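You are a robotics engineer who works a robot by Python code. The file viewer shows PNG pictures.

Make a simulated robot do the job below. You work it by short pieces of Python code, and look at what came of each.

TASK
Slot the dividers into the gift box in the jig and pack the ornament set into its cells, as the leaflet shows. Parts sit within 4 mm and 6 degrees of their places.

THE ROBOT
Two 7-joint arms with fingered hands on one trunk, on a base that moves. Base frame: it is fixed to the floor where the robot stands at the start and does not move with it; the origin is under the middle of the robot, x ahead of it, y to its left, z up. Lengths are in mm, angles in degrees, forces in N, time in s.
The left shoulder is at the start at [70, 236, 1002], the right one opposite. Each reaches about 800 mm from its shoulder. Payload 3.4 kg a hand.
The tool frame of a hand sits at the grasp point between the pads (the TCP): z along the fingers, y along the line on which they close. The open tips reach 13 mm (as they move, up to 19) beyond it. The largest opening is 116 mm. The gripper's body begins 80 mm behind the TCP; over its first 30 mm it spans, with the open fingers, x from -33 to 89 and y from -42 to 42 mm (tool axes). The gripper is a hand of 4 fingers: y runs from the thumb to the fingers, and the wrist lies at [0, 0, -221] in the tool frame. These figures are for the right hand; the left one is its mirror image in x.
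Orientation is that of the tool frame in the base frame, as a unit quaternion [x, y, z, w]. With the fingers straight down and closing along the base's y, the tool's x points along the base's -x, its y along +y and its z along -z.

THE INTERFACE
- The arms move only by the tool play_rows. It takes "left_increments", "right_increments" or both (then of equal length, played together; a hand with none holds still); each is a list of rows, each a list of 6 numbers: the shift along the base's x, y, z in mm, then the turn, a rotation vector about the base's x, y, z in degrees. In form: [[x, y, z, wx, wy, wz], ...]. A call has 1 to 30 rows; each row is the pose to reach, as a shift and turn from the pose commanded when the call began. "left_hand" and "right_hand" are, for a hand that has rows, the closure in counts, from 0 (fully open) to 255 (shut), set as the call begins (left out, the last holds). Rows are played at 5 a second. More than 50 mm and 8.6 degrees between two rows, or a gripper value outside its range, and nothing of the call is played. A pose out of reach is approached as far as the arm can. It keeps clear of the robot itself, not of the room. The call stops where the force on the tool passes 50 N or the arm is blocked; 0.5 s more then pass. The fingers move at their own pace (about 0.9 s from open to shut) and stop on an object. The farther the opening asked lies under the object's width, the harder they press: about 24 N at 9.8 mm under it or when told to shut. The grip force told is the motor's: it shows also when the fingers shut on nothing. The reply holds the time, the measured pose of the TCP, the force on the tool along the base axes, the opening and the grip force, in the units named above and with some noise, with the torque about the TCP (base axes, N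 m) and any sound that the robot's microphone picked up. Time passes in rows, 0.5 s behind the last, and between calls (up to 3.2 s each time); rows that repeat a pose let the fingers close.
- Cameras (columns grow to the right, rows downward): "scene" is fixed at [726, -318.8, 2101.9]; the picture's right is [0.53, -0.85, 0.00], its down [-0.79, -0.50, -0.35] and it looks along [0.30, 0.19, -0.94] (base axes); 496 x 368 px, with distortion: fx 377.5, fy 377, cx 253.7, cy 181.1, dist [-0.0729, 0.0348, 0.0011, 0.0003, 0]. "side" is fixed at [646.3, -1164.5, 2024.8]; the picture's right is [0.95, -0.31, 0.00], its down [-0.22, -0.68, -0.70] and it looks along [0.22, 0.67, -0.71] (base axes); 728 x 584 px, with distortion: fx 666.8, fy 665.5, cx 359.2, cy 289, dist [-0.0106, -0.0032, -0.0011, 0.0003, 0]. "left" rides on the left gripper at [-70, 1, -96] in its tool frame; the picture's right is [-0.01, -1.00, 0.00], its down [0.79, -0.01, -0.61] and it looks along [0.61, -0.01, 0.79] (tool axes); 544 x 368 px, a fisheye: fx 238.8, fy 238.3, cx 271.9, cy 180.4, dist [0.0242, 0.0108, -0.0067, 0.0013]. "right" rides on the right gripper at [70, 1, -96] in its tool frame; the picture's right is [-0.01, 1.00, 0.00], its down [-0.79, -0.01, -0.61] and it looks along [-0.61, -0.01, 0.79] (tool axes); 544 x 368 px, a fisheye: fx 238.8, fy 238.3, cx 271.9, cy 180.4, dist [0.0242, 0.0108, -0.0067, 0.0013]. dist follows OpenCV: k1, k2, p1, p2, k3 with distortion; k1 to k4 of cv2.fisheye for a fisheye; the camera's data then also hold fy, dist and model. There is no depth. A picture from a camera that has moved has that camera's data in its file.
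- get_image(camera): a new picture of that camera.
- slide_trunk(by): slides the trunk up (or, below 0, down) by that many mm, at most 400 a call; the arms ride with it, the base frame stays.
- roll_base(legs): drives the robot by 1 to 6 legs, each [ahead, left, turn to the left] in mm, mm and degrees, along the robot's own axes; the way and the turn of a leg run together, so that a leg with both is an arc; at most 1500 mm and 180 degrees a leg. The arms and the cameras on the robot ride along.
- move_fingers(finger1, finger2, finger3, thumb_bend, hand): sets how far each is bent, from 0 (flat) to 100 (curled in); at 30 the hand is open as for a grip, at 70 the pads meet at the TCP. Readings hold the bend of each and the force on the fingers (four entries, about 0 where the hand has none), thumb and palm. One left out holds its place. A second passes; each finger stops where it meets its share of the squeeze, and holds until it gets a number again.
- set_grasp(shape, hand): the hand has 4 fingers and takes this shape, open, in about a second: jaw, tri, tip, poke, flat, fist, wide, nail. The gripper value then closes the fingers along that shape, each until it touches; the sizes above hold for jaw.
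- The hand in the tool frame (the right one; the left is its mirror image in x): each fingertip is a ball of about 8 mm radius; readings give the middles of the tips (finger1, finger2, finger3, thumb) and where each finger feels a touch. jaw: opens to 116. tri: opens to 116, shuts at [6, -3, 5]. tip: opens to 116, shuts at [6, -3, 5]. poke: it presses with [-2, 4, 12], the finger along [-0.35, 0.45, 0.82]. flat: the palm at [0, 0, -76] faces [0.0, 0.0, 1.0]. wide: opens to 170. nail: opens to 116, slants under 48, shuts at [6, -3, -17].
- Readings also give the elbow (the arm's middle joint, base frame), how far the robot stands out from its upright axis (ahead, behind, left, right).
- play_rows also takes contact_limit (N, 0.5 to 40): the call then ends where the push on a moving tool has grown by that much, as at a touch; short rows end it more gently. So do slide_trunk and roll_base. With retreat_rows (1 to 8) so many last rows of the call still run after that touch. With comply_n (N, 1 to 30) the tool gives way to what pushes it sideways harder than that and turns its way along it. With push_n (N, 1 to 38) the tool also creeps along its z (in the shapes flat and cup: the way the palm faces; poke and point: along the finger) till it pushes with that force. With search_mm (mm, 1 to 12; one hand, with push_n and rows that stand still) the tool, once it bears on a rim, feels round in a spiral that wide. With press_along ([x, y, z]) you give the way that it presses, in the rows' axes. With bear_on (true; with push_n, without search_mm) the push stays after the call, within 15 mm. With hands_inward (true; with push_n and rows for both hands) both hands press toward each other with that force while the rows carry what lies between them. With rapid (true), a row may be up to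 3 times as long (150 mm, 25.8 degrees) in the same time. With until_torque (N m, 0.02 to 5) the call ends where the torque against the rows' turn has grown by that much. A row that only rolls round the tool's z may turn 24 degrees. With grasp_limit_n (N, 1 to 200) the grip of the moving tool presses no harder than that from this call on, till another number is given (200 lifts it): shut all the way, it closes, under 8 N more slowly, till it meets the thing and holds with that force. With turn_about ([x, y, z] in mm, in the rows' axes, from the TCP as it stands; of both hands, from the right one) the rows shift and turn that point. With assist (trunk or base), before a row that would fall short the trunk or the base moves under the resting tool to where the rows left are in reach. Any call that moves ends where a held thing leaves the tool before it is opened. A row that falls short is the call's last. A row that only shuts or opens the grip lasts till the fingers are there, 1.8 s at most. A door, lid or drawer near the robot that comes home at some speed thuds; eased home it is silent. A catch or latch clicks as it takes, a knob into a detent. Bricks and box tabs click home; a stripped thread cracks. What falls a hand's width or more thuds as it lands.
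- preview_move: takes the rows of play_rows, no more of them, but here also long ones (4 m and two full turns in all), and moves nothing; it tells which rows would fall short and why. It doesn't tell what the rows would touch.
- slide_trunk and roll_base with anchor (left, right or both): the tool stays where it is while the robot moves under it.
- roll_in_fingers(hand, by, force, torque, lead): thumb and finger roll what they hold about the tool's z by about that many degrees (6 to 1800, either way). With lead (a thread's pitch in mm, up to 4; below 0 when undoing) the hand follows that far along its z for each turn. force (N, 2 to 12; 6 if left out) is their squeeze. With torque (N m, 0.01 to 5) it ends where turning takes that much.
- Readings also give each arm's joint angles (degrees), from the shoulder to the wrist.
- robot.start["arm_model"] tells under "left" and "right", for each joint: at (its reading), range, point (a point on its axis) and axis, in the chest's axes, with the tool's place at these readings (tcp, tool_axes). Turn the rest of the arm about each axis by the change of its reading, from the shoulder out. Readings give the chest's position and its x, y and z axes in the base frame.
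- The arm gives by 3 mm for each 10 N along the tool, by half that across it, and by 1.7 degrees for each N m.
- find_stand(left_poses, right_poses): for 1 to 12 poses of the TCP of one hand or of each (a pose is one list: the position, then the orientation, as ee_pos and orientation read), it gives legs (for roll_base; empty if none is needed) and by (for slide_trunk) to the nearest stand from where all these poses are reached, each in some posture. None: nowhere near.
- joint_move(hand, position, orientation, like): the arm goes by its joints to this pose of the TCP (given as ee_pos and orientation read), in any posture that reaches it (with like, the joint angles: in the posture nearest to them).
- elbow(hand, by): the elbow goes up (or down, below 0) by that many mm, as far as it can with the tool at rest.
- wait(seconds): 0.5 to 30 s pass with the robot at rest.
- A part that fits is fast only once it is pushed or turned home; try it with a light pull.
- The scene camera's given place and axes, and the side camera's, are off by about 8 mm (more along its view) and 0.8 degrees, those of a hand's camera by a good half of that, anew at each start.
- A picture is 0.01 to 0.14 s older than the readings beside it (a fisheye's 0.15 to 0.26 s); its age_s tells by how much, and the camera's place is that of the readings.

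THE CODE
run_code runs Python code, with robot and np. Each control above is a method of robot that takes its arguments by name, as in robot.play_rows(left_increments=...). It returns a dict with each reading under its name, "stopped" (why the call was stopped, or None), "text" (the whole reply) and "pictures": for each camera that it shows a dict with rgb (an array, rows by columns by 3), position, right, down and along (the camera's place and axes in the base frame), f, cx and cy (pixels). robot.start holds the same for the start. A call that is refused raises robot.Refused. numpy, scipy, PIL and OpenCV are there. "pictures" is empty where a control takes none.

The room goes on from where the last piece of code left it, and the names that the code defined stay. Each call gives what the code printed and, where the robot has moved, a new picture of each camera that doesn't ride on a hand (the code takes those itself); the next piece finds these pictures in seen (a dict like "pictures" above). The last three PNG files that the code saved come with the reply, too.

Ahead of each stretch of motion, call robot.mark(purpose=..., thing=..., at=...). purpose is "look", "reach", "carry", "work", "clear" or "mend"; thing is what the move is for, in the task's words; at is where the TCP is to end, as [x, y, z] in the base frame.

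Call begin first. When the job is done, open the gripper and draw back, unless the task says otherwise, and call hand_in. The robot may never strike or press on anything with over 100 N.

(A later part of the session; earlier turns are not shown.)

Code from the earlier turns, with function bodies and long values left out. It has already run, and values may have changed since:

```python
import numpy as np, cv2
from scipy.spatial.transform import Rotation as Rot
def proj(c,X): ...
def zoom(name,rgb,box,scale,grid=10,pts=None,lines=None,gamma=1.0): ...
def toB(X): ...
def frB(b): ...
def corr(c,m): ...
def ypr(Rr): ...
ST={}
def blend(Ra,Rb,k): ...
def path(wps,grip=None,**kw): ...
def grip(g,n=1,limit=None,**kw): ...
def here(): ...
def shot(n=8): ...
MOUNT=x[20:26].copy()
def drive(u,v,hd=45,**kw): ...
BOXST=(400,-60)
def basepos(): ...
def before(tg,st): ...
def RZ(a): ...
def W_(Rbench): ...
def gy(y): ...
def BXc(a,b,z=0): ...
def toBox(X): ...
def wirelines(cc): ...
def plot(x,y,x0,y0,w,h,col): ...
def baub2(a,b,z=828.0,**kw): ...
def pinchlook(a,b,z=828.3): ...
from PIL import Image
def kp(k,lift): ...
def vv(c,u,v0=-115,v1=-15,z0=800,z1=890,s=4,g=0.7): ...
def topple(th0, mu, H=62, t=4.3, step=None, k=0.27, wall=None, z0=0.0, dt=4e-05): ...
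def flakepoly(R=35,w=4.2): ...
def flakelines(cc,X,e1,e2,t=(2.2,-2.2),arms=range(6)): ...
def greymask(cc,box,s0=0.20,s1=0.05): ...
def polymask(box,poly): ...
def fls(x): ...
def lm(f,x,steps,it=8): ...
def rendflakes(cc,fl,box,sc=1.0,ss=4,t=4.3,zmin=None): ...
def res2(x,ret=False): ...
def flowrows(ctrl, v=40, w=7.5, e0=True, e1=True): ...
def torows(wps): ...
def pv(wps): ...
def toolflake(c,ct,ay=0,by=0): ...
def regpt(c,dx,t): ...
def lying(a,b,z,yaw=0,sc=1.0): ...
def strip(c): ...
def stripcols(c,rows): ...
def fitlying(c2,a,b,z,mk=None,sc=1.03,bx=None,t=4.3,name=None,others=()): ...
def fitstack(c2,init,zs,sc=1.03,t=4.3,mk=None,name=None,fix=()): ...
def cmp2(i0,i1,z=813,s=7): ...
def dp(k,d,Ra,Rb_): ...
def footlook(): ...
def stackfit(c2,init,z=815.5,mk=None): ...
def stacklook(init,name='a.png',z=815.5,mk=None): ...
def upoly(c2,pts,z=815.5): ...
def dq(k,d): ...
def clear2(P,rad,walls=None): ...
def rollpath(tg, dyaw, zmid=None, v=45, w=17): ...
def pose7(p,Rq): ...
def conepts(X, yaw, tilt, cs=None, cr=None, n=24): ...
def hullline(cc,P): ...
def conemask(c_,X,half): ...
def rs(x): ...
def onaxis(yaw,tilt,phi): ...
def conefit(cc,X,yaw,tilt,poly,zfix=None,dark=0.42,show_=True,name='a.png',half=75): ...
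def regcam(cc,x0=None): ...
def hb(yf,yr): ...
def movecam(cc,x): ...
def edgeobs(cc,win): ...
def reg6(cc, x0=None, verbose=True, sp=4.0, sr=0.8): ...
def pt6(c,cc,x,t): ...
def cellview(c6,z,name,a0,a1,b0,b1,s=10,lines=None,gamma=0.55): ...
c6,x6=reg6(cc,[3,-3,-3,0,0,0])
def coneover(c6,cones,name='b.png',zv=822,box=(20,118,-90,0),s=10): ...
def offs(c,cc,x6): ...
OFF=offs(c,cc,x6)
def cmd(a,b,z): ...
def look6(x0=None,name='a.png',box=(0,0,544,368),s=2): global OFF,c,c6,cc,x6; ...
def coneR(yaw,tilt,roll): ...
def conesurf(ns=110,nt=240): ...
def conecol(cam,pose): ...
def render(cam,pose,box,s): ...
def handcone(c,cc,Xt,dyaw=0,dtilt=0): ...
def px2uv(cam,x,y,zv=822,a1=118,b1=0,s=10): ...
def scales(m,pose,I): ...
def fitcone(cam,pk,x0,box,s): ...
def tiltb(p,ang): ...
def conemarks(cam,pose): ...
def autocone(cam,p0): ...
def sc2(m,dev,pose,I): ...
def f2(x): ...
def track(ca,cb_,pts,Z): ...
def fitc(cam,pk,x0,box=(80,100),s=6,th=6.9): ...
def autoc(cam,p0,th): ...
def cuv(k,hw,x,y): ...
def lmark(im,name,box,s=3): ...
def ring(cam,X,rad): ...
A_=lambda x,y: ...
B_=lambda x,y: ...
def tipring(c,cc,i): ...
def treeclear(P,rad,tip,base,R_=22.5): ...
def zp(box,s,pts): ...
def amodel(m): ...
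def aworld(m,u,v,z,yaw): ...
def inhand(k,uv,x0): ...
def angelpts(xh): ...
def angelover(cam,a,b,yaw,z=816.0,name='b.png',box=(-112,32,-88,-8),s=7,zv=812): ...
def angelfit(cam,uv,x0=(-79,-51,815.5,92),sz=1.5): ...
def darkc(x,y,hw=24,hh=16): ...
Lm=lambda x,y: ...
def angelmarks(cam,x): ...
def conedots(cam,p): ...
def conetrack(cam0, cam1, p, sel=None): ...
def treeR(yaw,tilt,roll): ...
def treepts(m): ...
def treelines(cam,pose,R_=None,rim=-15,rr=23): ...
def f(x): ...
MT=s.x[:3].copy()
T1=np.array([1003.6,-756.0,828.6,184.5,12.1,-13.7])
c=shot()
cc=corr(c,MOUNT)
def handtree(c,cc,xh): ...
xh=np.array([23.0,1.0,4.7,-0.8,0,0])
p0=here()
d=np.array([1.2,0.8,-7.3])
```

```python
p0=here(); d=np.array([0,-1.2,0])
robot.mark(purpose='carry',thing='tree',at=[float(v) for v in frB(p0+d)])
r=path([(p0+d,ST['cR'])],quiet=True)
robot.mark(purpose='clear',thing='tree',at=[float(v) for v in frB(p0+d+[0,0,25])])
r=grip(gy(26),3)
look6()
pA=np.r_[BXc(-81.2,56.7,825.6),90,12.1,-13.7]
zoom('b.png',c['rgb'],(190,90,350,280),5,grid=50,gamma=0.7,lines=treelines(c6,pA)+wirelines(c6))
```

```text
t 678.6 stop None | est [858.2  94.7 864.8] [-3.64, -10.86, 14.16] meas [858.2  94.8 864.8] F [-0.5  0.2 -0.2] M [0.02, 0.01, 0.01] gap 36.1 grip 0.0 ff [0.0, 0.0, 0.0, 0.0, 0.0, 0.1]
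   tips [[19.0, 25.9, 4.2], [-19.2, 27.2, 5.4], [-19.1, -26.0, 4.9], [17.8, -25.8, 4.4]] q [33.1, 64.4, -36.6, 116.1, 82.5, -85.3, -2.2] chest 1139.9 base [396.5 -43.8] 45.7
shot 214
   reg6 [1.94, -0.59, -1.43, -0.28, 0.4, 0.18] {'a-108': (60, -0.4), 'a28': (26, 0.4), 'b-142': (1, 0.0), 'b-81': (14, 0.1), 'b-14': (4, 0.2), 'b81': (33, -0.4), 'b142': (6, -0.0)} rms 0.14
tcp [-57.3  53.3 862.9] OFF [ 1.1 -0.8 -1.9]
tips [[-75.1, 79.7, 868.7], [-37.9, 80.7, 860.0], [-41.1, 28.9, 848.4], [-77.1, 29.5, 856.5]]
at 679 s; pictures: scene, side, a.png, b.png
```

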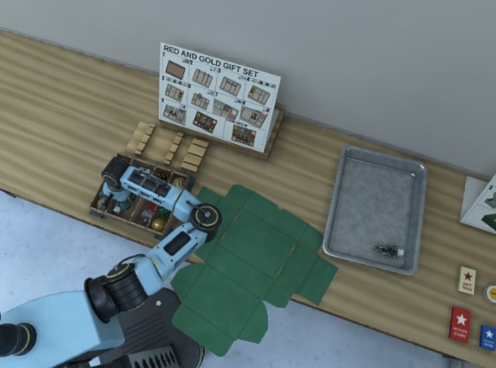

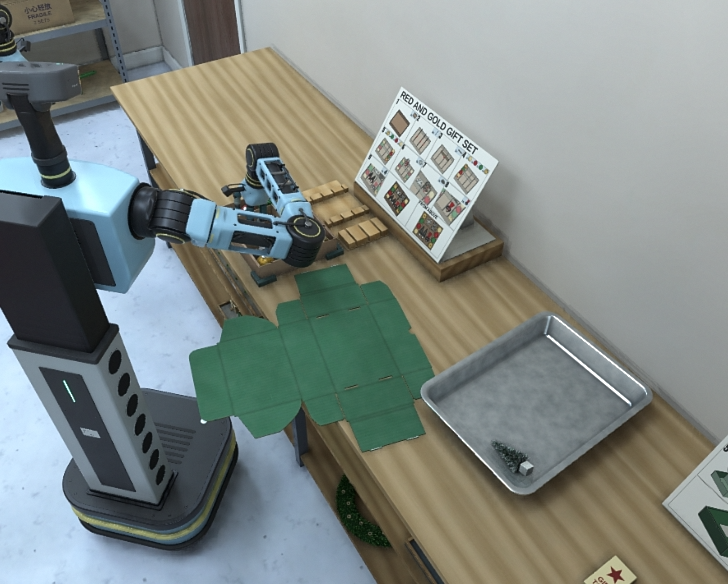

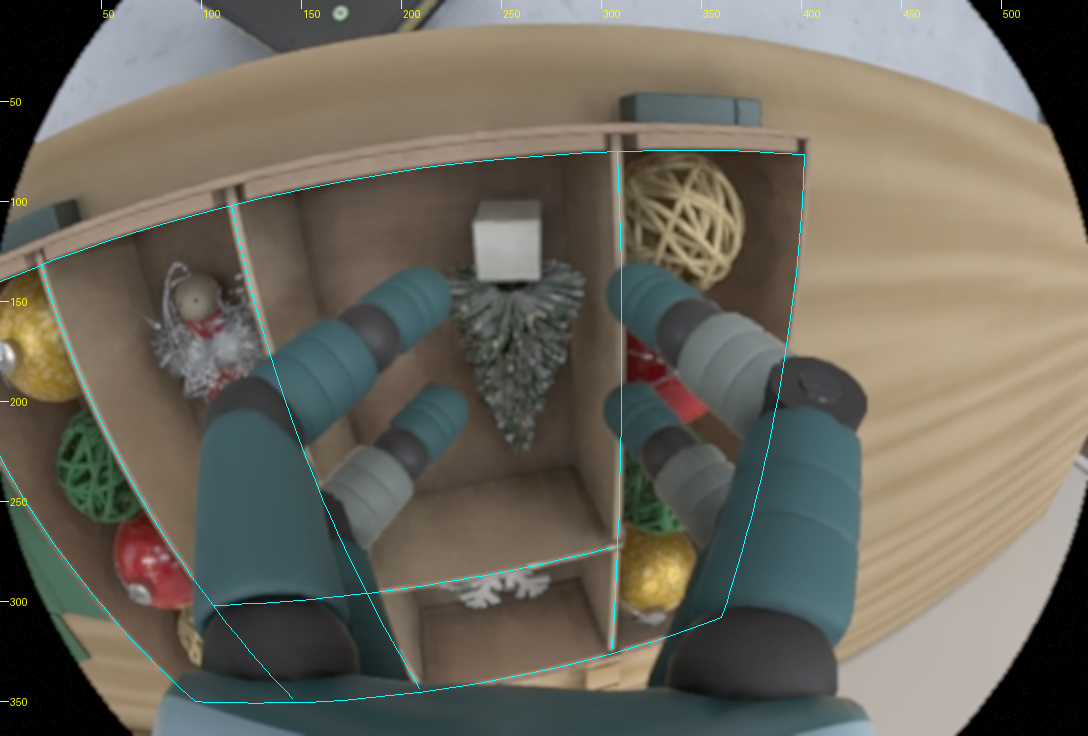

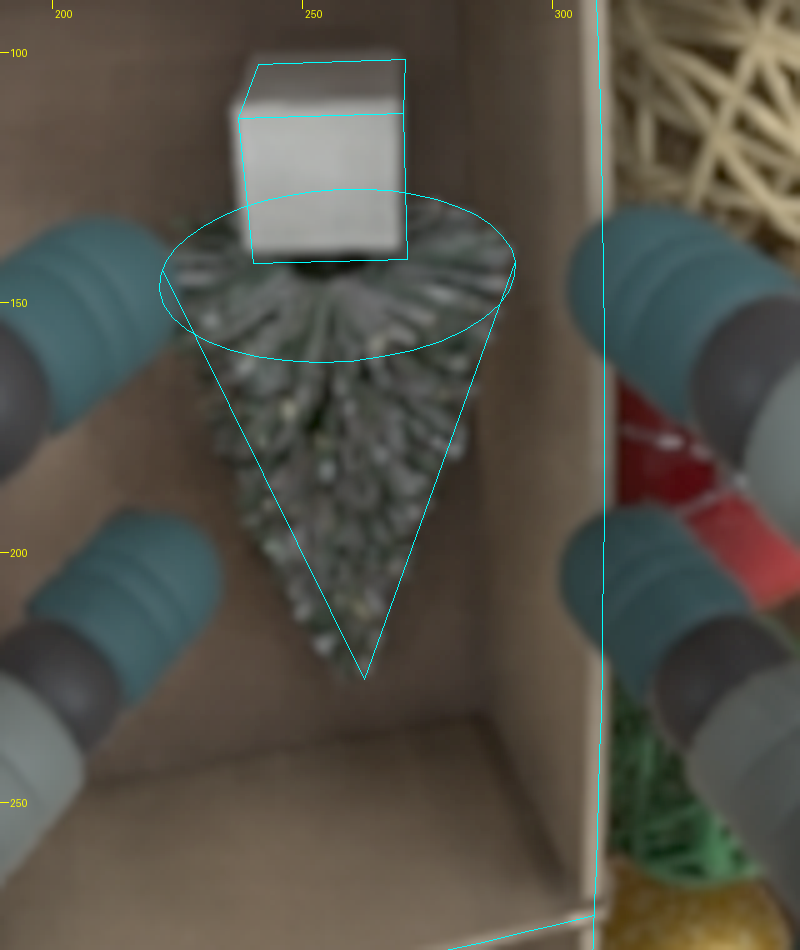

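```python
look6()
from scipy.optimize import least_squares
D=treepts(MT); print({k:np.round(v,1).tolist() for k,v in D.items()})
def treefit(cam,obs,p0,free=(0,1,3,5)):
    D=treepts(MT); ks=list(obs); P=np.array([D[k] for k in ks]); U=np.array([obs[k] for k in ks]); p0=np.array(p0,float)
    def mk(x):
        p=p0.copy(); p[list(free)]=x; return p
    def f(x):
        p=mk(x); return (proj(cam,frB(treeR(*p[3:]).apply(P)+p[:3]))-U).ravel()
    s=least_squares(f,p0[list(free)]); p=mk(s.x); print('cube',np.round(toBox(p[:3]),1),'ang',np.round(p[3:],1),'tip',np.round(toBox(treeR(*p[3:]).apply(D['tip'])+p[:3]),1),'rms',np.sqrt(np.mean(s.fun**2)).round(2)); return p
for k in D: print(k, ((proj(c6,frB(treeR(*pA[3:]).apply([D[k]])+pA[:3]))[0]-[190,90]+0.5)*5).round())
zoom('b.png',c['rgb'],(215,90,305,240),7,grid=10,gamma=0.6)
```

```text
shot 215
   reg6 [1.84, -0.7, -1.49, -0.26, 0.36, 0.17] {'a-108': (60, -0.5), 'a28': (26, 0.4), 'b-142': (1, 0.0), 'b-81': (14, 0.1), 'b-14': (4, 0.2), 'b81': (33, -0.4), 'b142': (9, -0.0)} rms 0.14
tcp [-57.3  53.2 862.9] OFF [ 1.1 -0.9 -1.9]
tips [[-75.1, 79.6, 868.7], [-37.9, 80.7, 860.0], [-41.1, 28.8, 848.4], [-77.1, 29.4, 856.4]]
{'ept': [9.4, -9.3, -9.3], 'epb': [9.4, -9.3, 9.3], 'emt': [9.4, 9.3, -9.3], 'emb': [9.4, 9.3, 9.3], 'ipt': [-9.4, -9.3, -9.3], 'ipb': [-9.4, -9.3, 9.3], 'imt': [-9.4, 9.3, -9.3], 'imb': [-9.4, 9.3, 9.3], 'tip': [-95.0, 0.0, 0.0]}
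ept [239. 118.]
epb [259.  64.]
emt [405. 113.]
emb [406.  60.]
ipt [254. 263.]
ipb [270. 197.]
imt [408. 260.]
imb [409. 193.]
tip [365. 680.]
at 679 s; pictures: a.png, b.png
```

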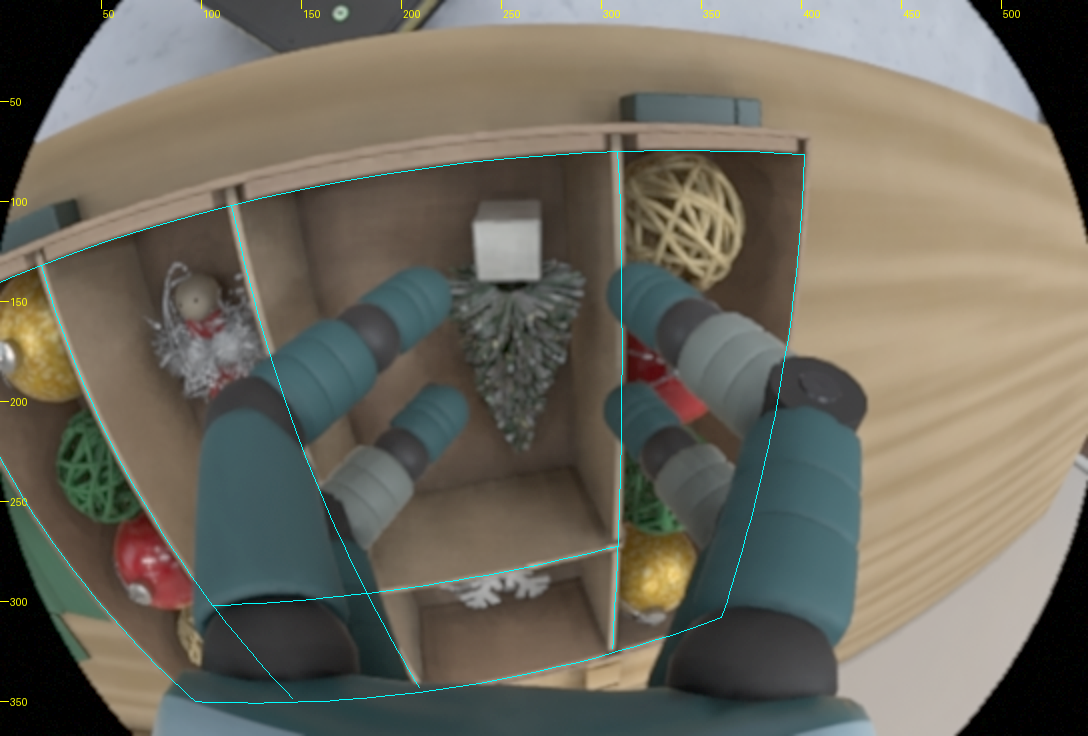

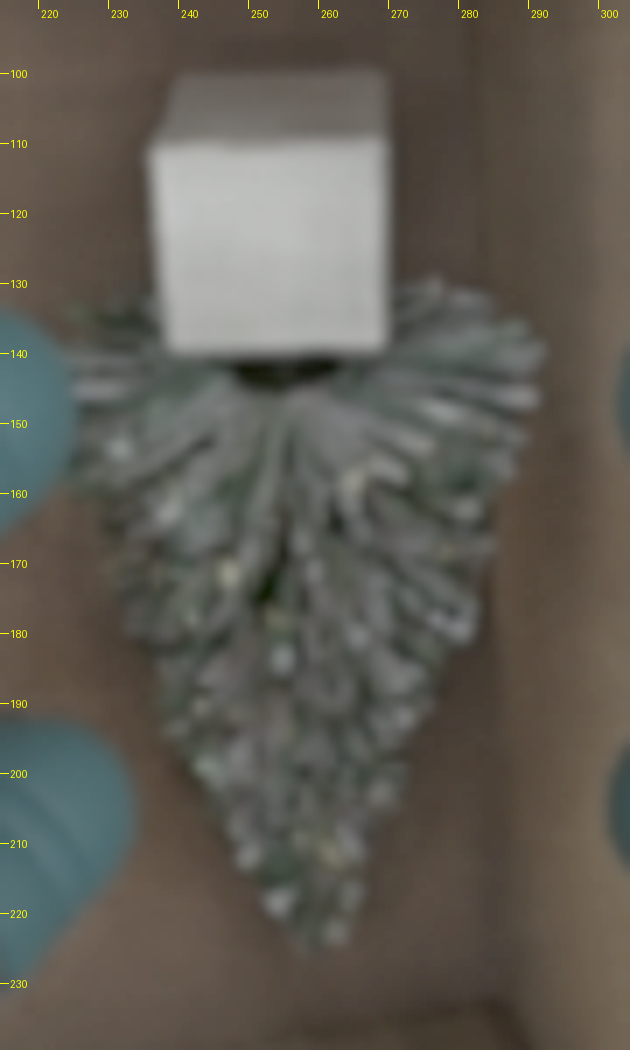

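```python
Z=lambda x,y:(215+x/7-0.5,90+y/7-0.5)
obs={'ept':Z(147,146),'emt':Z(388,138),'ipt':Z(166,352),'imt':Z(388,349),'epb':Z(178,72),'emb':Z(387,68),'tip':Z(318,955)}
pA1=treefit(c6,obs,pA); pA2=treefit(c6,obs,pA,free=(0,1,2,3,5))
print(ST['cR'].as_quat(), ypr(ST['cR']) if 'ypr' in globals() else '')
print(T1 if 'T1' in globals() else '')
print(basepos())
```

```text
cube [-82.7  56.  825.6] ang [ 89.   12.1 -13.2] tip [ 10.2  54.4 805.7] rms 0.5
cube [-83.3  55.6 828.2] ang [ 89.1  12.1 -13.2] tip [  9.6  54.1 808.3] rms 0.21
[ 0.1 -1.  -0.1  0.1] [-3.62, -10.87, 14.14]
[1003.6 -756.   828.6  184.5   12.1  -13.7]
[396.5 -43.8   0. ]
at 679 s; pictures: none, as the robot has not moved
```

```python
T2=np.array([1013,-881,828.6,184.5,12.1,-13.7]); TRAYST=(460,-755)
Rin=Rot.from_euler('ZYX',[0,0,0],degrees=True)
Rg2=onaxis(184.5,12.1,-4); offT=np.array([22.5,0,6.0])
g2=T2[:3]-Rg2.apply(offT); hov=g2+[0,0,58]; pre=before(hov,TRAYST); print(g2,pre,ypr(W_(Rg2)))
p0=here(); R0=ST['cR']; R1=W_(Rg2)
ctrl=[(p0+[0,-2,55],R0),((p0+pre)/2+[0,30,55],blend(R0,R1,0.45)),(pre+[0,20,15],blend(R0,R1,0.95)),(pre,R1)]
wps=flowrows(ctrl,v=38,w=7.5); print(len(wps)); print(np.round([toBox(w[0]) for w in wps]))
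print(pv(wps))
```

```text
[1011.6 -857.8  829.7] [ 948.1 -146.6  887.7] [94.41, -3.05, -12.37]
16
[[ -58.   53.  877.]
 [ -54.   45.  903.]
 [ -47.   30.  918.]
 [ -40.   15.  924.]
 [ -32.    0.  926.]
 [ -25.  -15.  927.]
 [ -18.  -31.  927.]
 [ -11.  -48.  926.]
 [  -4.  -66.  924.]
 [   3.  -84.  921.]
 [   9. -103.  917.]
 [  16. -123.  912.]
 [  22. -142.  907.]
 [  28. -163.  900.]
 [  31. -179.  893.]
 [  31. -187.  888.]]
16 every row is in reach
None
at 679 s; pictures: scene, side
```

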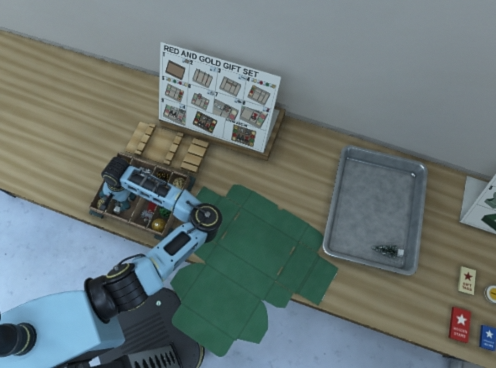

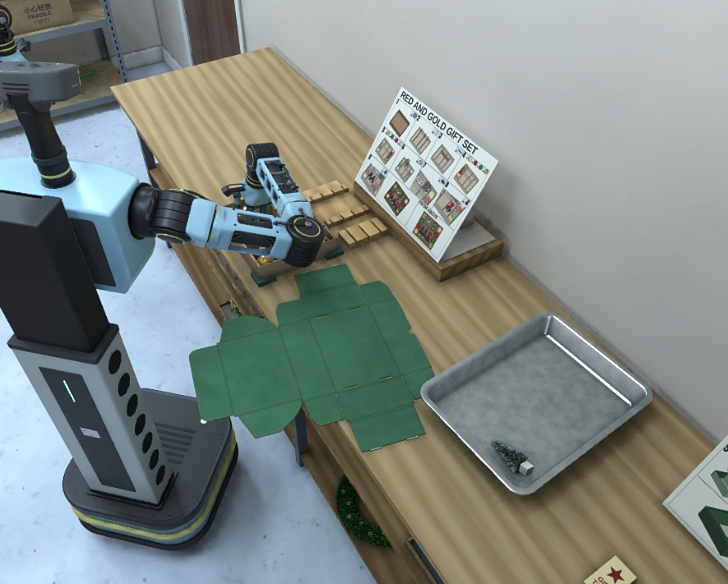

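```python
robot.mark(purpose='clear',thing='tree',at=[float(v) for v in frB(pre)])
r=path(wps,grip=gy(29))
robot.mark(purpose='reach',thing='tree',at=[float(v) for v in frB(g2)])
cbox=shot()
r=drive(*TRAYST)
Image.fromarray(cbox['rgb']).resize((1088,736),Image.LANCZOS).save('a.png')
print(here(), g2)
```

```text
t 682.3 stop None | est [ 948.5 -146.1  887.8] [94.47, -2.89, -12.21] meas [ 948.7 -145.9  887.8] F [ 0.4 -0.3 -0.7] M [0.01, -0.0, -0.02] gap 41.9 grip 0.0 ff [0.1, 0.1, 0.0, 0.0, 0.0, 0.0]
   tips [[19.0, 29.4, 4.1], [-18.8, 28.9, 5.6], [-19.2, -29.4, 5.1], [18.2, -29.5, 5.5]] q [27.7, 103.7, -41.5, 116.2, 92.6, -85.1, -120.4] chest 1139.5 base [396.5 -43.8] 45.7
shot 216
t 686.6 stop None | est [ 995.9 -858.2  887.2] [92.47, -3.46, -12.17] meas [ 995.9 -858.2  887.2] F [ 0.7  0.  -0.1] M [0.01, -0.02, -0.01] gap 41.9 grip 0.1 ff [0.0, 0.0, 0.0, 0.1, 0.1, 0.0]
   tips [[19.0, 29.4, 4.1], [-18.8, 28.9, 5.6], [-19.2, -29.4, 5.1], [18.2, -29.5, 5.5]] q [27.7, 103.5, -41.3, 116.0, 92.5, -85.5, -120.3] chest 1139.4 base [ 440.5 -734.2] 43.6
[ 995.9 -858.2  887.2] [1011.6 -857.8  829.7]
at 687 s; pictures: scene, side, a.png
```

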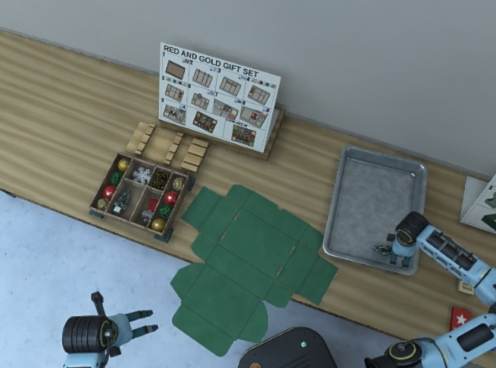

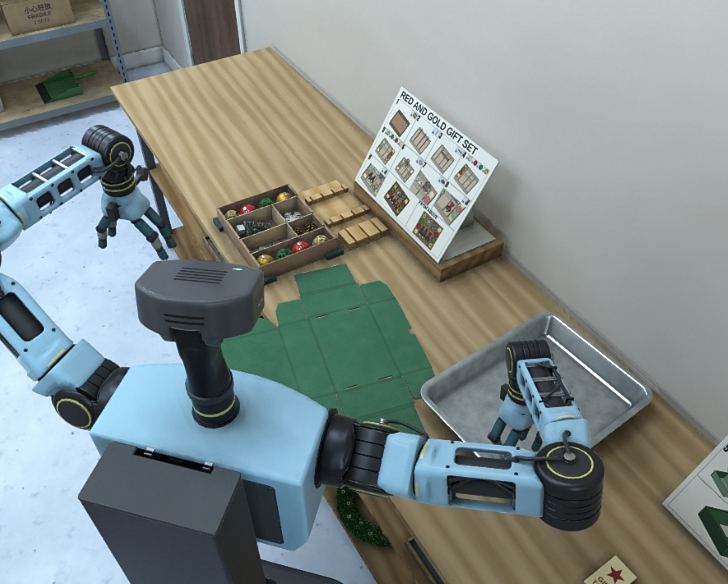

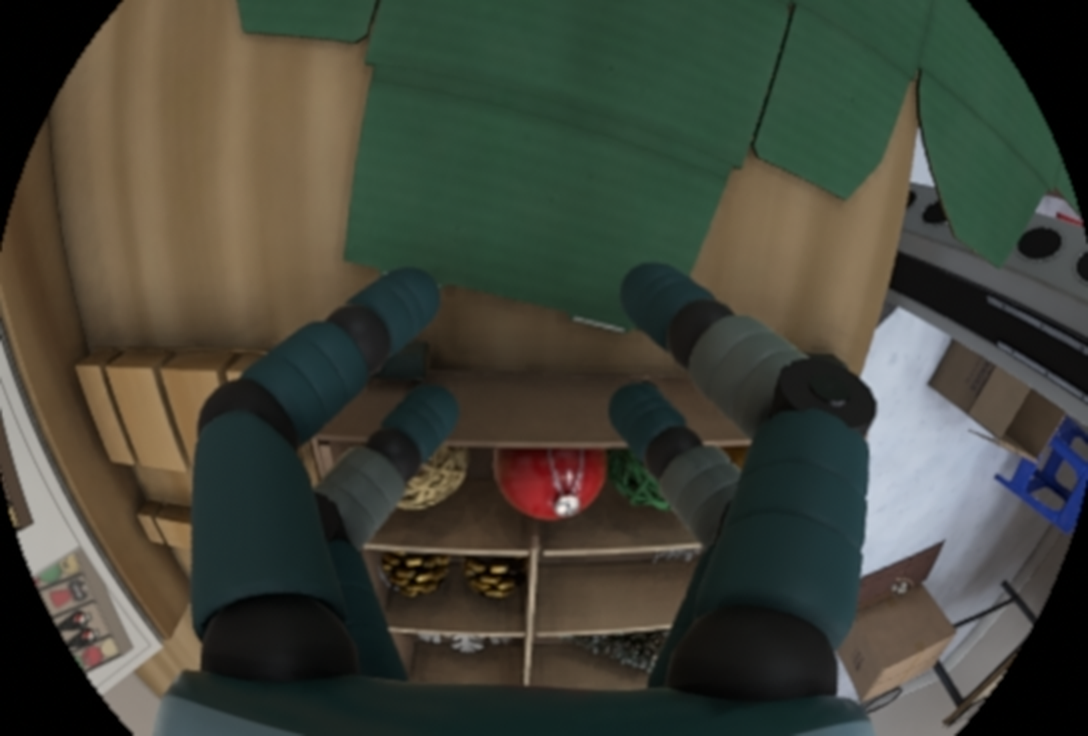

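```python
c=shot(); cc=corr(c,MOUNT)
zoom('a.png',c['rgb'],(0,0,544,368),2,grid=50,gamma=0.7,lines=treelines(cc,T2))
for k in D: print(k, proj(cc,frB(treeR(*T2[3:]).apply([D[k]])+T2[:3]))[0].round(1))
zoom('b.png',c['rgb'],(190,70,300,210),7,grid=10,gamma=0.6)
```

```text
shot 217
ept [219.3 109.5]
epb [228.2 100.3]
emt [246.3 109.2]
emb [253.   99.9]
ipt [223.2 134.6]
ipb [231.3 123.6]
imt [248.9 135.1]
imb [255.  123.9]
tip [250.8 213.3]
at 687 s; pictures: a.png, b.png
```

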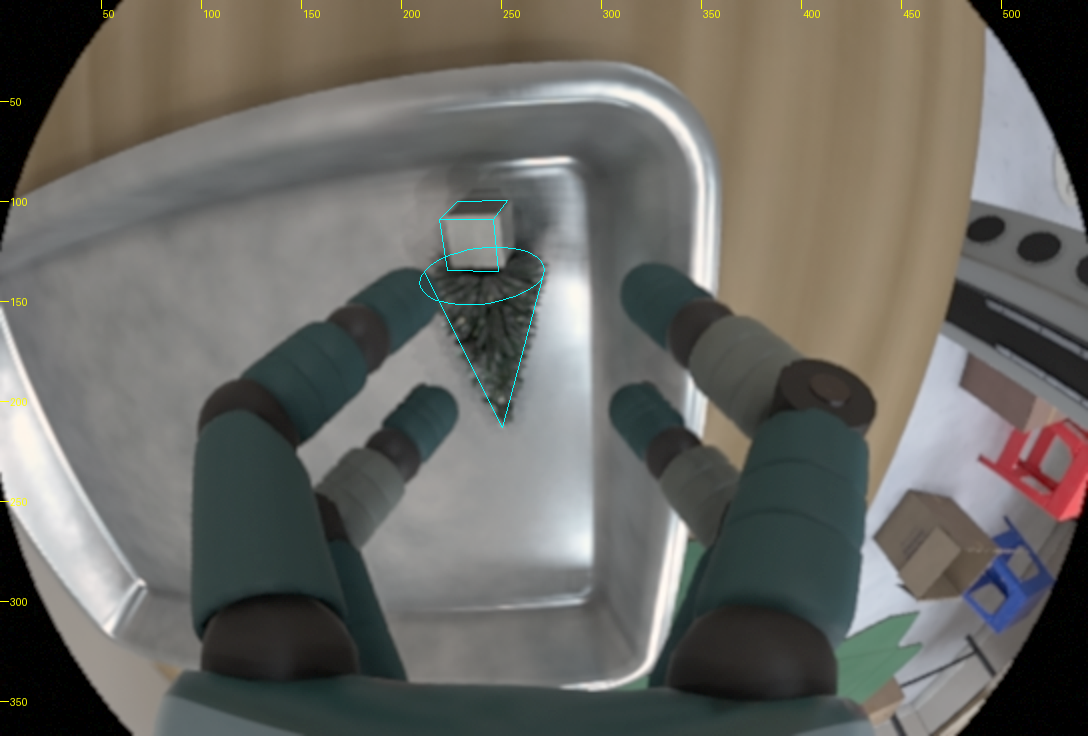

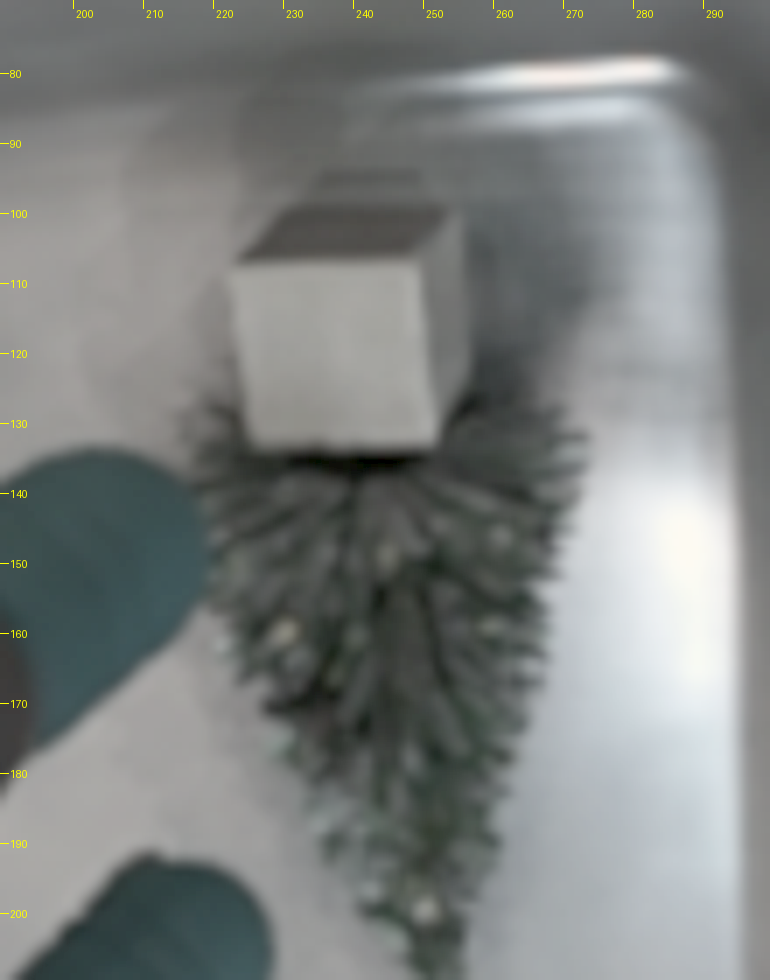

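```python
Z=lambda x,y:(190+x/7-0.5,70+y/7-0.5)
obs={'ept':Z(228,264),'emt':Z(418,260),'ipt':Z(250,449),'imt':Z(438,447),'epb':Z(285,205),'emb':Z(458,201),'imb':Z(474,378),'tip':(251.2,212.0)}
q1=treefit(cc,obs,T2); q2=treefit(cc,obs,T2,free=(0,1,2,3,5)); print(q1,q2)
zoom('b.png',c['rgb'],(200,85,290,225),7,grid=10,gamma=0.6,lines=treelines(cc,q1))
```

```text
cube [  94.8 -922.7  828.6] ang [183.8  12.1 -12. ] tip [  88.6 -829.9  808.7] rms 0.44
cube [  94.8 -922.7  828.7] ang [183.8  12.1 -12. ] tip [  88.6 -830.   808.8] rms 0.44
[1011.4 -882.2  828.6  183.8   12.1  -12. ] [1011.4 -882.2  828.7  183.8   12.1  -12. ]
at 687 s; pictures: b.png
```

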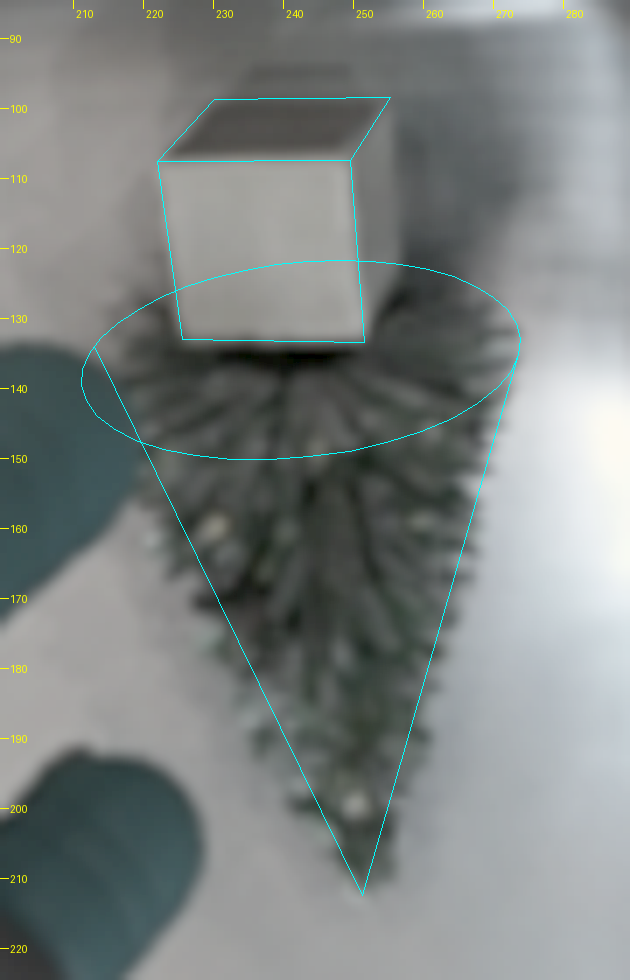

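```python
T2=q1.copy(); Rg2=onaxis(T2[3],12.1,-4); g2=T2[:3]-Rg2.apply(offT); R1=W_(Rg2)
robot.mark(purpose='reach',thing='tree',at=[float(v) for v in frB(g2)])
wps=flowrows([(g2+[1.5,0,40],R1),(g2+[0.5,0,18],R1),(g2,R1)],v=14,w=5); print(np.round([w[0]-g2 for w in wps],1))
r=path(wps,contact_limit=3)
```

```text
[[-11.5   0.6  54.3]
 [ -5.9   0.4  47.1]
 [ -0.2   0.1  36.4]
 [  0.8   0.   24.3]
 [  0.4   0.   12.2]
 [  0.1   0.    3.7]
 [  0.    0.    0. ]]
t 689.7 stop None | est [1011.2 -858.1  829.5] [93.88, -3.06, -12.23] meas [1011.4 -857.8  829.4] F [0.1 0.5 0.5] M [-0.03, 0.02, -0.02] gap 41.9 grip 0.0 ff [0.1, 0.0, 0.1, 0.0, 0.0, 0.1]
   tips [[19.0, 29.4, 4.1], [-18.8, 28.9, 5.6], [-19.2, -29.4, 5.1], [18.2, -29.5, 5.5]] q [23.2, 96.4, -44.0, 110.1, 85.1, -80.6, -122.1] chest 1139.4 base [ 440.5 -734.2] 43.6
at 690 s; pictures: scene, side
```

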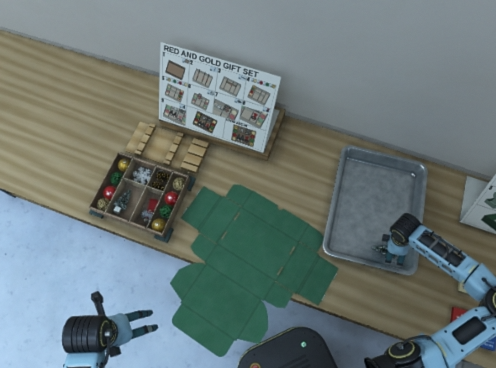

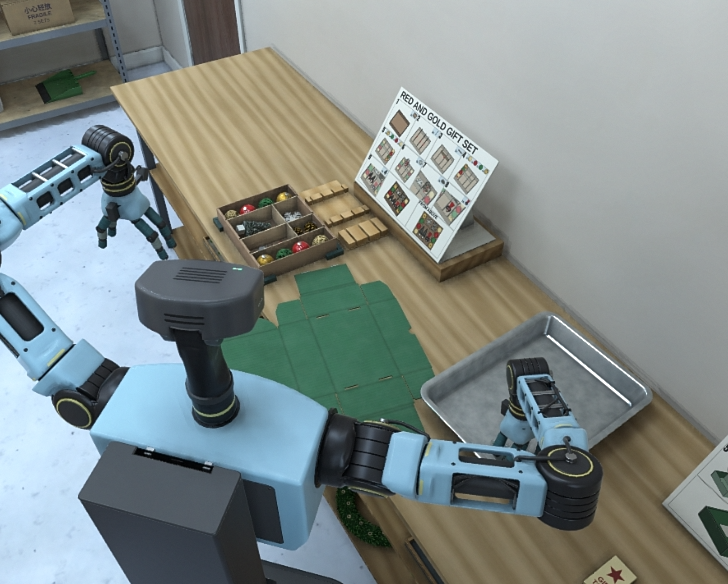

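```python
c=shot(); cc=corr(c,MOUNT)
print('cube in tool', c['R'].inv().apply(frB(T2[:3])-c['p']))
zoom('b.png',c['rgb'],(190,90,350,280),5,grid=10,gamma=0.7,lines=treelines(cc,T2))
for k in D: print(k, ((proj(cc,frB(treeR(*T2[3:]).apply([D[k]])+T2[:3]))[0]-[190,90]+0.5)*5).round())
```

```text
shot 218
cube in tool [23.3  1.   6. ]
ept [258. 175.]
epb [306.  99.]
emt [477. 186.]
emb [496. 107.]
ipt [273. 360.]
ipb [315. 266.]
imt [472. 375.]
imb [491. 277.]
tip [399. 826.]
at 690 s; pictures: b.png
```

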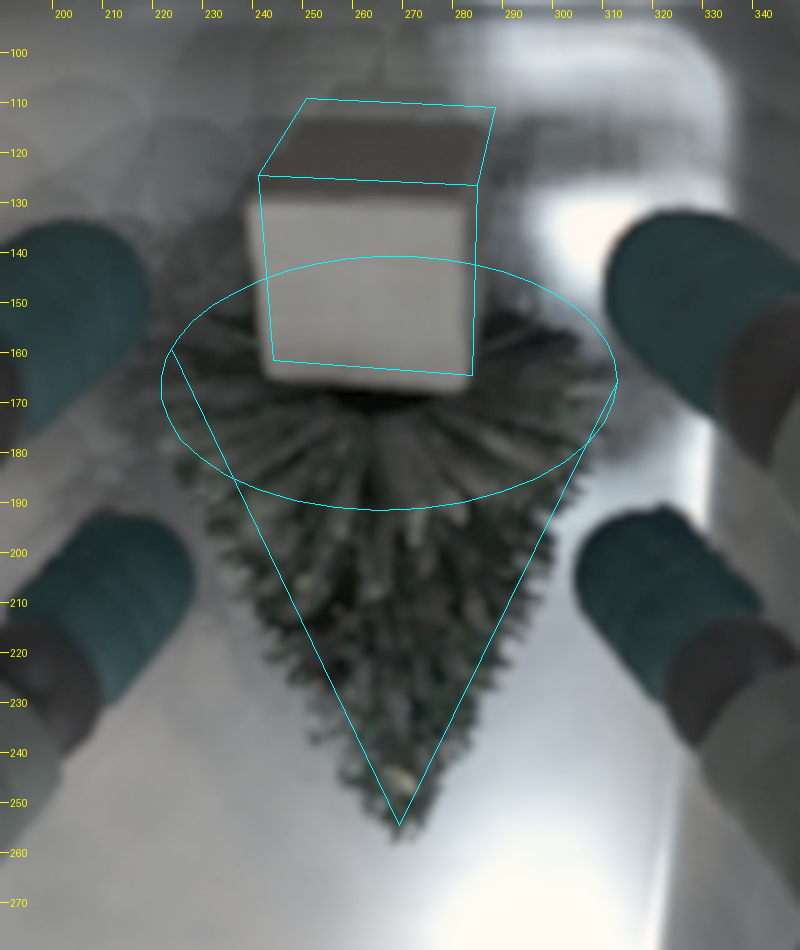

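```python
Z=lambda x,y:(190+x/5-0.5,90+y/5-0.5)
obs={'ept':Z(246,200),'emt':Z(466,206),'ipt':Z(264,379),'imt':Z(468,392),'epb':Z(297,121),'emb':Z(486,126),'tip':Z(400,838)}
q1=treefit(cc,obs,T2); q2=treefit(cc,obs,T2,free=(0,1,2,3,5))
for q in (q1,q2): print('cube in tool', c['R'].inv().apply(frB(q[:3])-c['p']), (Rot.from_matrix(toB(c['R'].as_matrix().T).T).inv()*treeR(*q[3:])).as_euler('ZYX',degrees=True))
```

```text
cube [  95.5 -920.7  828.6] ang [184.5  12.1 -11.9] tip [  88.3 -828.   808.7] rms 0.37
cube [  95.6 -920.8  829.1] ang [184.5  12.1 -11.9] tip [  88.3 -828.2  809.1] rms 0.35
cube in tool [21.5  0.2  5.5] [-0.5  0.1 -7.8]
cube in tool [21.7  0.2  5.1] [-0.5  0.1 -7.9]
at 690 s; pictures: none, as the robot has not moved
```

```python
r=grip(255,3,limit=6)
p0=here(); R0=ST['cR']
robot.mark(purpose='carry',thing='tree',at=[float(v) for v in frB(BXc(-58,11,872))])
ff=r['right_finger_force'] if 'right_finger_force' in r else None
c=shot(); cc=corr(c,MOUNT)
zoom('b.png',c['rgb'],(190,90,350,280),5,grid=10,gamma=0.7,lines=treelines(cc,q2))
```

```text
t 691.6 stop None | est [1011.3 -857.9  829.2] [93.89, -3.05, -12.22] meas [1011.4 -857.7  829. ] F [ 0.1 -0.  -0.8] M [-0.01, -0.01, -0.02] gap 19.8 grip 6.3 ff [5.3, 4.9, 4.7, 0.0, 5.6, 0.1]
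   tips [[19.0, 16.5, 3.8], [-19.6, 20.3, 3.5], [-18.7, -20.3, 3.3], [18.9, -14.7, 3.6]] q [23.2, 96.3, -44.0, 110.1, 85.1, -80.6, -122.1] chest 1139.4 base [ 440.5 -734.2] 43.6
shot 219
at 692 s; pictures: scene, side, b.png
```

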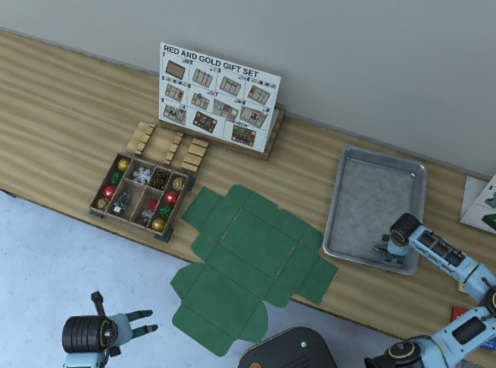

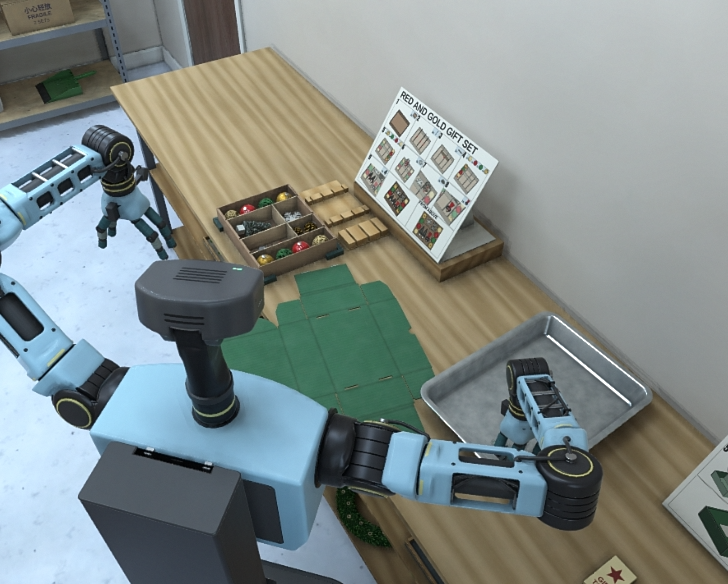

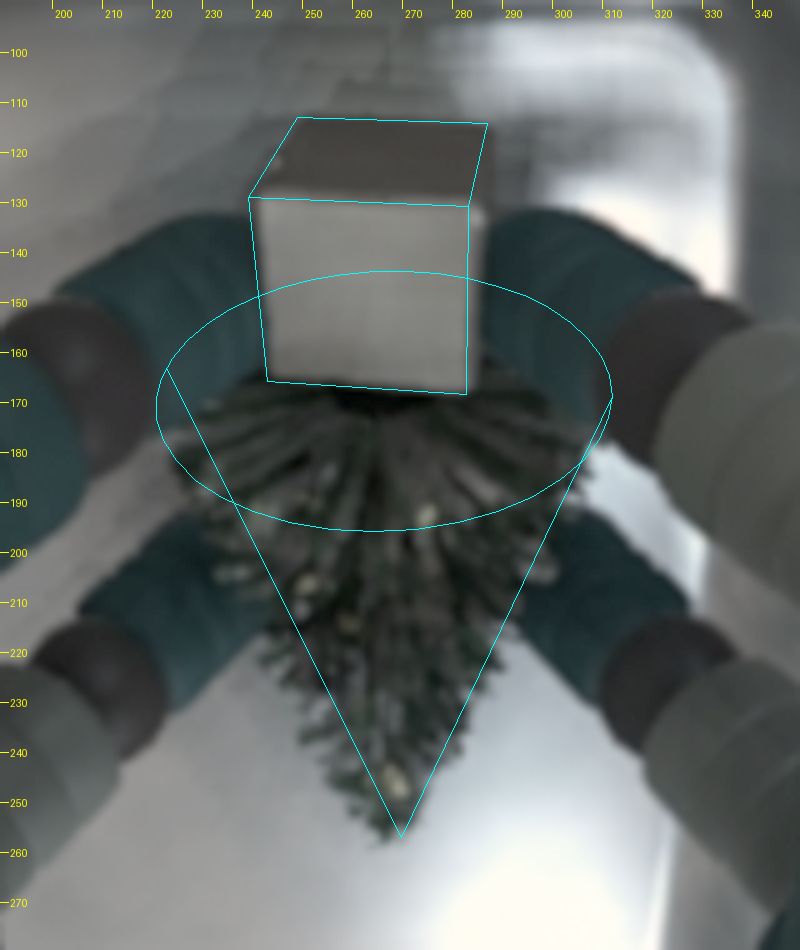

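```python
RqB=onaxis(90,12.1,-4); hov=BXc(-81.2,10.8,905)-RqB.apply([22,1,5]); pre=before(hov,BOXST); print(pre)
p0=here(); R0=ST['cR']; R1=W_(RqB)
ctrl=[(p0+[2,3,45],R0),(p0+[0,20,105],blend(R0,R1,0.08)),((p0+pre)/2+[0,0,65],blend(R0,R1,0.55)),(pre+[8,-20,5],blend(R0,R1,0.97)),(pre,R1)]
wps=flowrows(ctrl,v=32,w=7.0); print(len(wps)); print(np.round([w[0] for w in wps])); pv(wps)
r=path(wps)
if r['stopped'] is None: r=drive(*BOXST)
```

```text
[ 898.4 -624.3  905.2]
18
[[1011. -857.  840.]
 [1012. -855.  863.]
 [1012. -850.  893.]
 [1009. -838.  919.]
 [1002. -824.  929.]
 [ 994. -809.  932.]
 [ 986. -794.  933.]
 [ 977. -780.  933.]
 [ 969. -765.  932.]
 [ 960. -749.  931.]
 [ 952. -734.  929.]
 [ 943. -718.  926.]
 [ 935. -702.  923.]
 [ 927. -686.  920.]
 [ 919. -668.  916.]
 [ 909. -649.  911.]
 [ 902. -633.  907.]
 [ 898. -624.  905.]]
18 every row is in reach
t 695.9 stop None | est [ 898.3 -624.5  907.1] [-0.99, -12.11, 4.21] meas [ 898.3 -624.7  908. ] F [-0.6  0.2  0.7] M [-0.05, 0.0, 0.02] gap 18.1 grip 5.7 ff [4.6, 5.1, 4.8, 0.0, 4.8, 0.0]
   tips [[19.0, 16.5, 3.8], [-19.0, 20.7, 5.6], [-19.0, -18.9, 4.7], [17.3, -14.3, 5.0]] q [44.0, 58.8, -38.8, 115.5, 86.1, -103.4, 1.7] chest 1138.3 base [ 440.5 -734.2] 43.6
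t 700.0 stop None | est [837.6  59.7 907.9] [1.5, -12.27, 3.6] meas [837.6  59.7 907.9] F [ 0.4 -0.5 -0.3] M [0.0, -0.04, -0.01] gap 18.1 grip 5.9 ff [4.6, 5.1, 4.9, 0.0, 4.7, 0.1]
   tips [[19.0, 16.5, 3.8], [-19.0, 20.7, 5.6], [-19.0, -18.9, 4.7], [17.3, -14.3, 5.0]] q [44.1, 58.6, -38.9, 115.3, 86.0, -103.4, 1.6] chest 1137.9 base [387.2 -71.9] 46.0
at 700 s; pictures: scene, side
```

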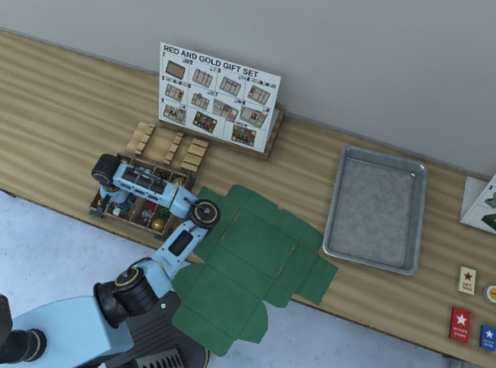

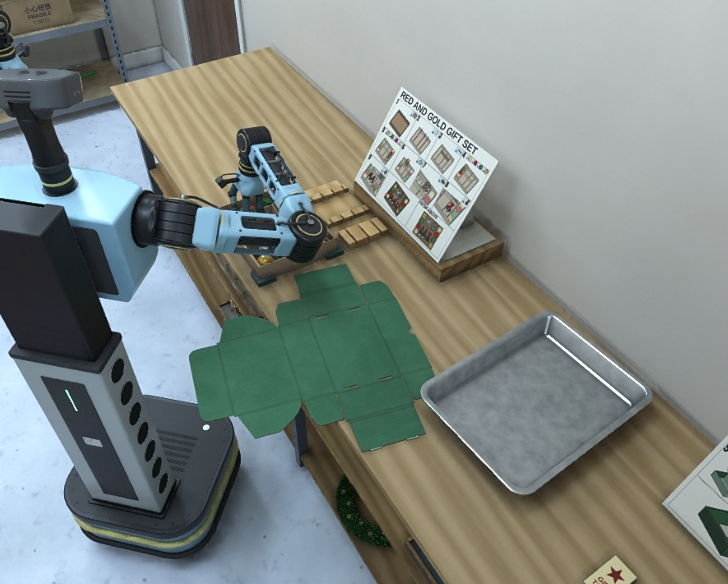

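```python
look6(np.zeros(6))
xhB=np.array([22,1,5,-1,0,-8.])
zoom('b.png',c['rgb'],(190,90,350,280),5,grid=10,gamma=0.7,lines=handtree(c,cc,xhB))
```

```text
shot 220
   reg6 [2.09, -1.43, -1.75, -0.32, 0.22, 0.14] {'a-108': (68, -0.6), 'a28': (23, 0.5), 'b-142': (10, 0.2), 'b-81': (13, -0.2), 'b-14': (35, 0.3), 'b81': (34, -0.3), 'b142': (7, -0.0)} rms 0.21
tcp [-77.4  17.3 905.9] OFF [ 1.7 -1.9 -2. ]
tips [[-97.2, 33.2, 907.3], [-60.6, 39.0, 897.7], [-59.3, -0.6, 896.0], [-94.9, 2.6, 903.8]]
at 700 s; pictures: a.png, b.png
```

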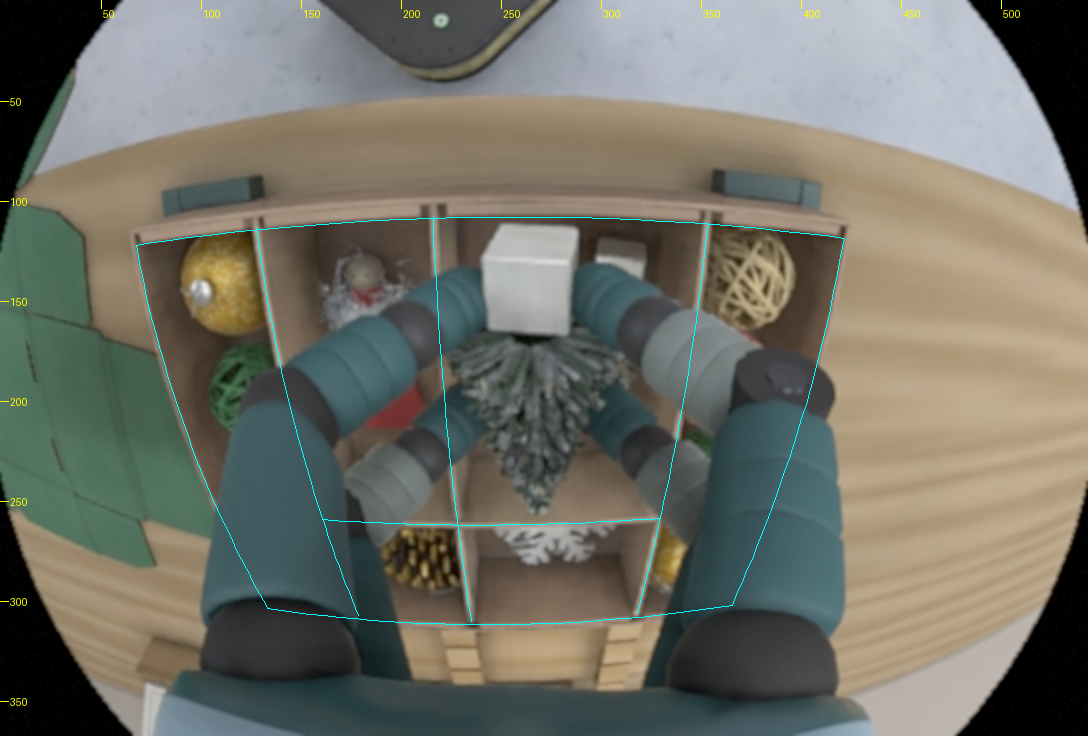

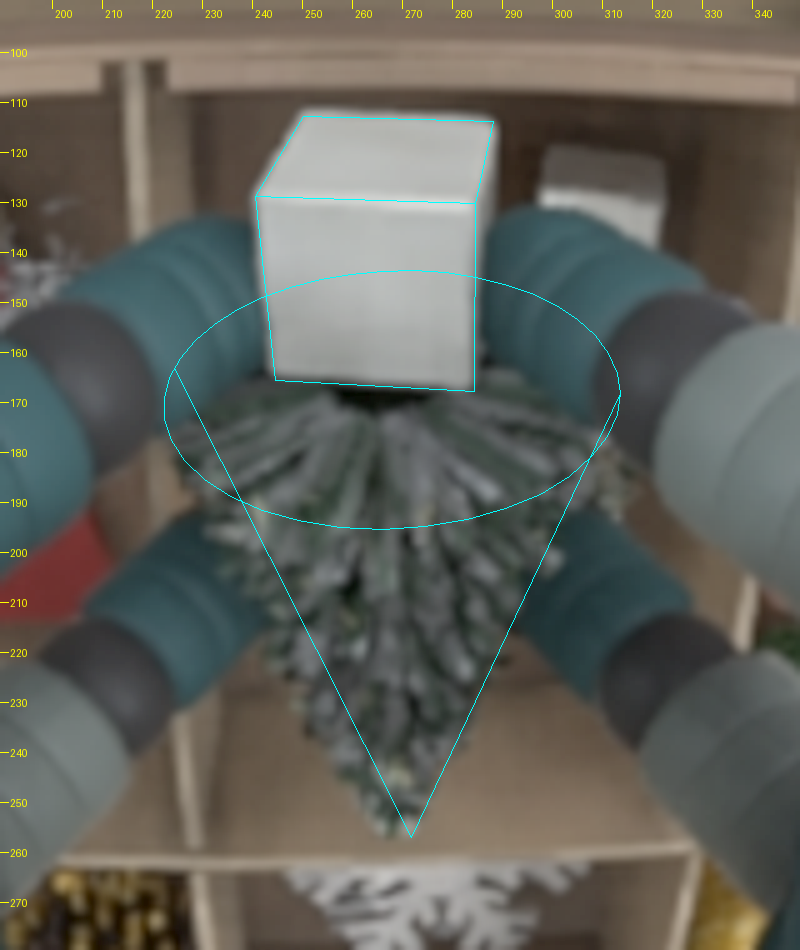

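```python
xhB=np.array([22,0.9,5,-0.3,0,-8.])
RqB=onaxis(90.2,11.5,-4.3)
tgt=lambda z:cmd(-81.0,10.3,z)-RqB.apply(xhB[:3])
robot.mark(purpose='carry',thing='tree',at=[float(v) for v in frB(tgt(872))])
R1=W_(RqB)
wps=flowrows([(tgt(897),R1),(tgt(879),R1)],v=14,w=5); print(np.round([toBox(w[0]) for w in wps],1))
r=path(wps,contact_limit=3)
```

```text
[[-75.6  17.7 906.2]
 [-68.9  14.8 901.5]
 [-62.3  12.  892.6]
 [-60.3  11.1 884.9]
 [-60.1  11.  881.4]]
t 702.0 stop None | est [857.5  50.9 881.6] [-0.64, -11.53, 4.22] meas [857.8  50.8 881.7] F [ 0.3  1.  -0.2] M [0.01, -0.01, -0.02] gap 18.1 grip 6.1 ff [4.6, 5.0, 4.9, 0.0, 4.6, 0.1]
   tips [[19.0, 16.5, 3.8], [-19.0, 20.7, 5.6], [-19.0, -18.9, 4.7], [17.3, -14.3, 5.0]] q [40.5, 61.0, -39.1, 113.1, 83.6, -99.2, -1.5] chest 1139.3 base [387.2 -71.9] 46.0
at 702 s; pictures: scene, side
```

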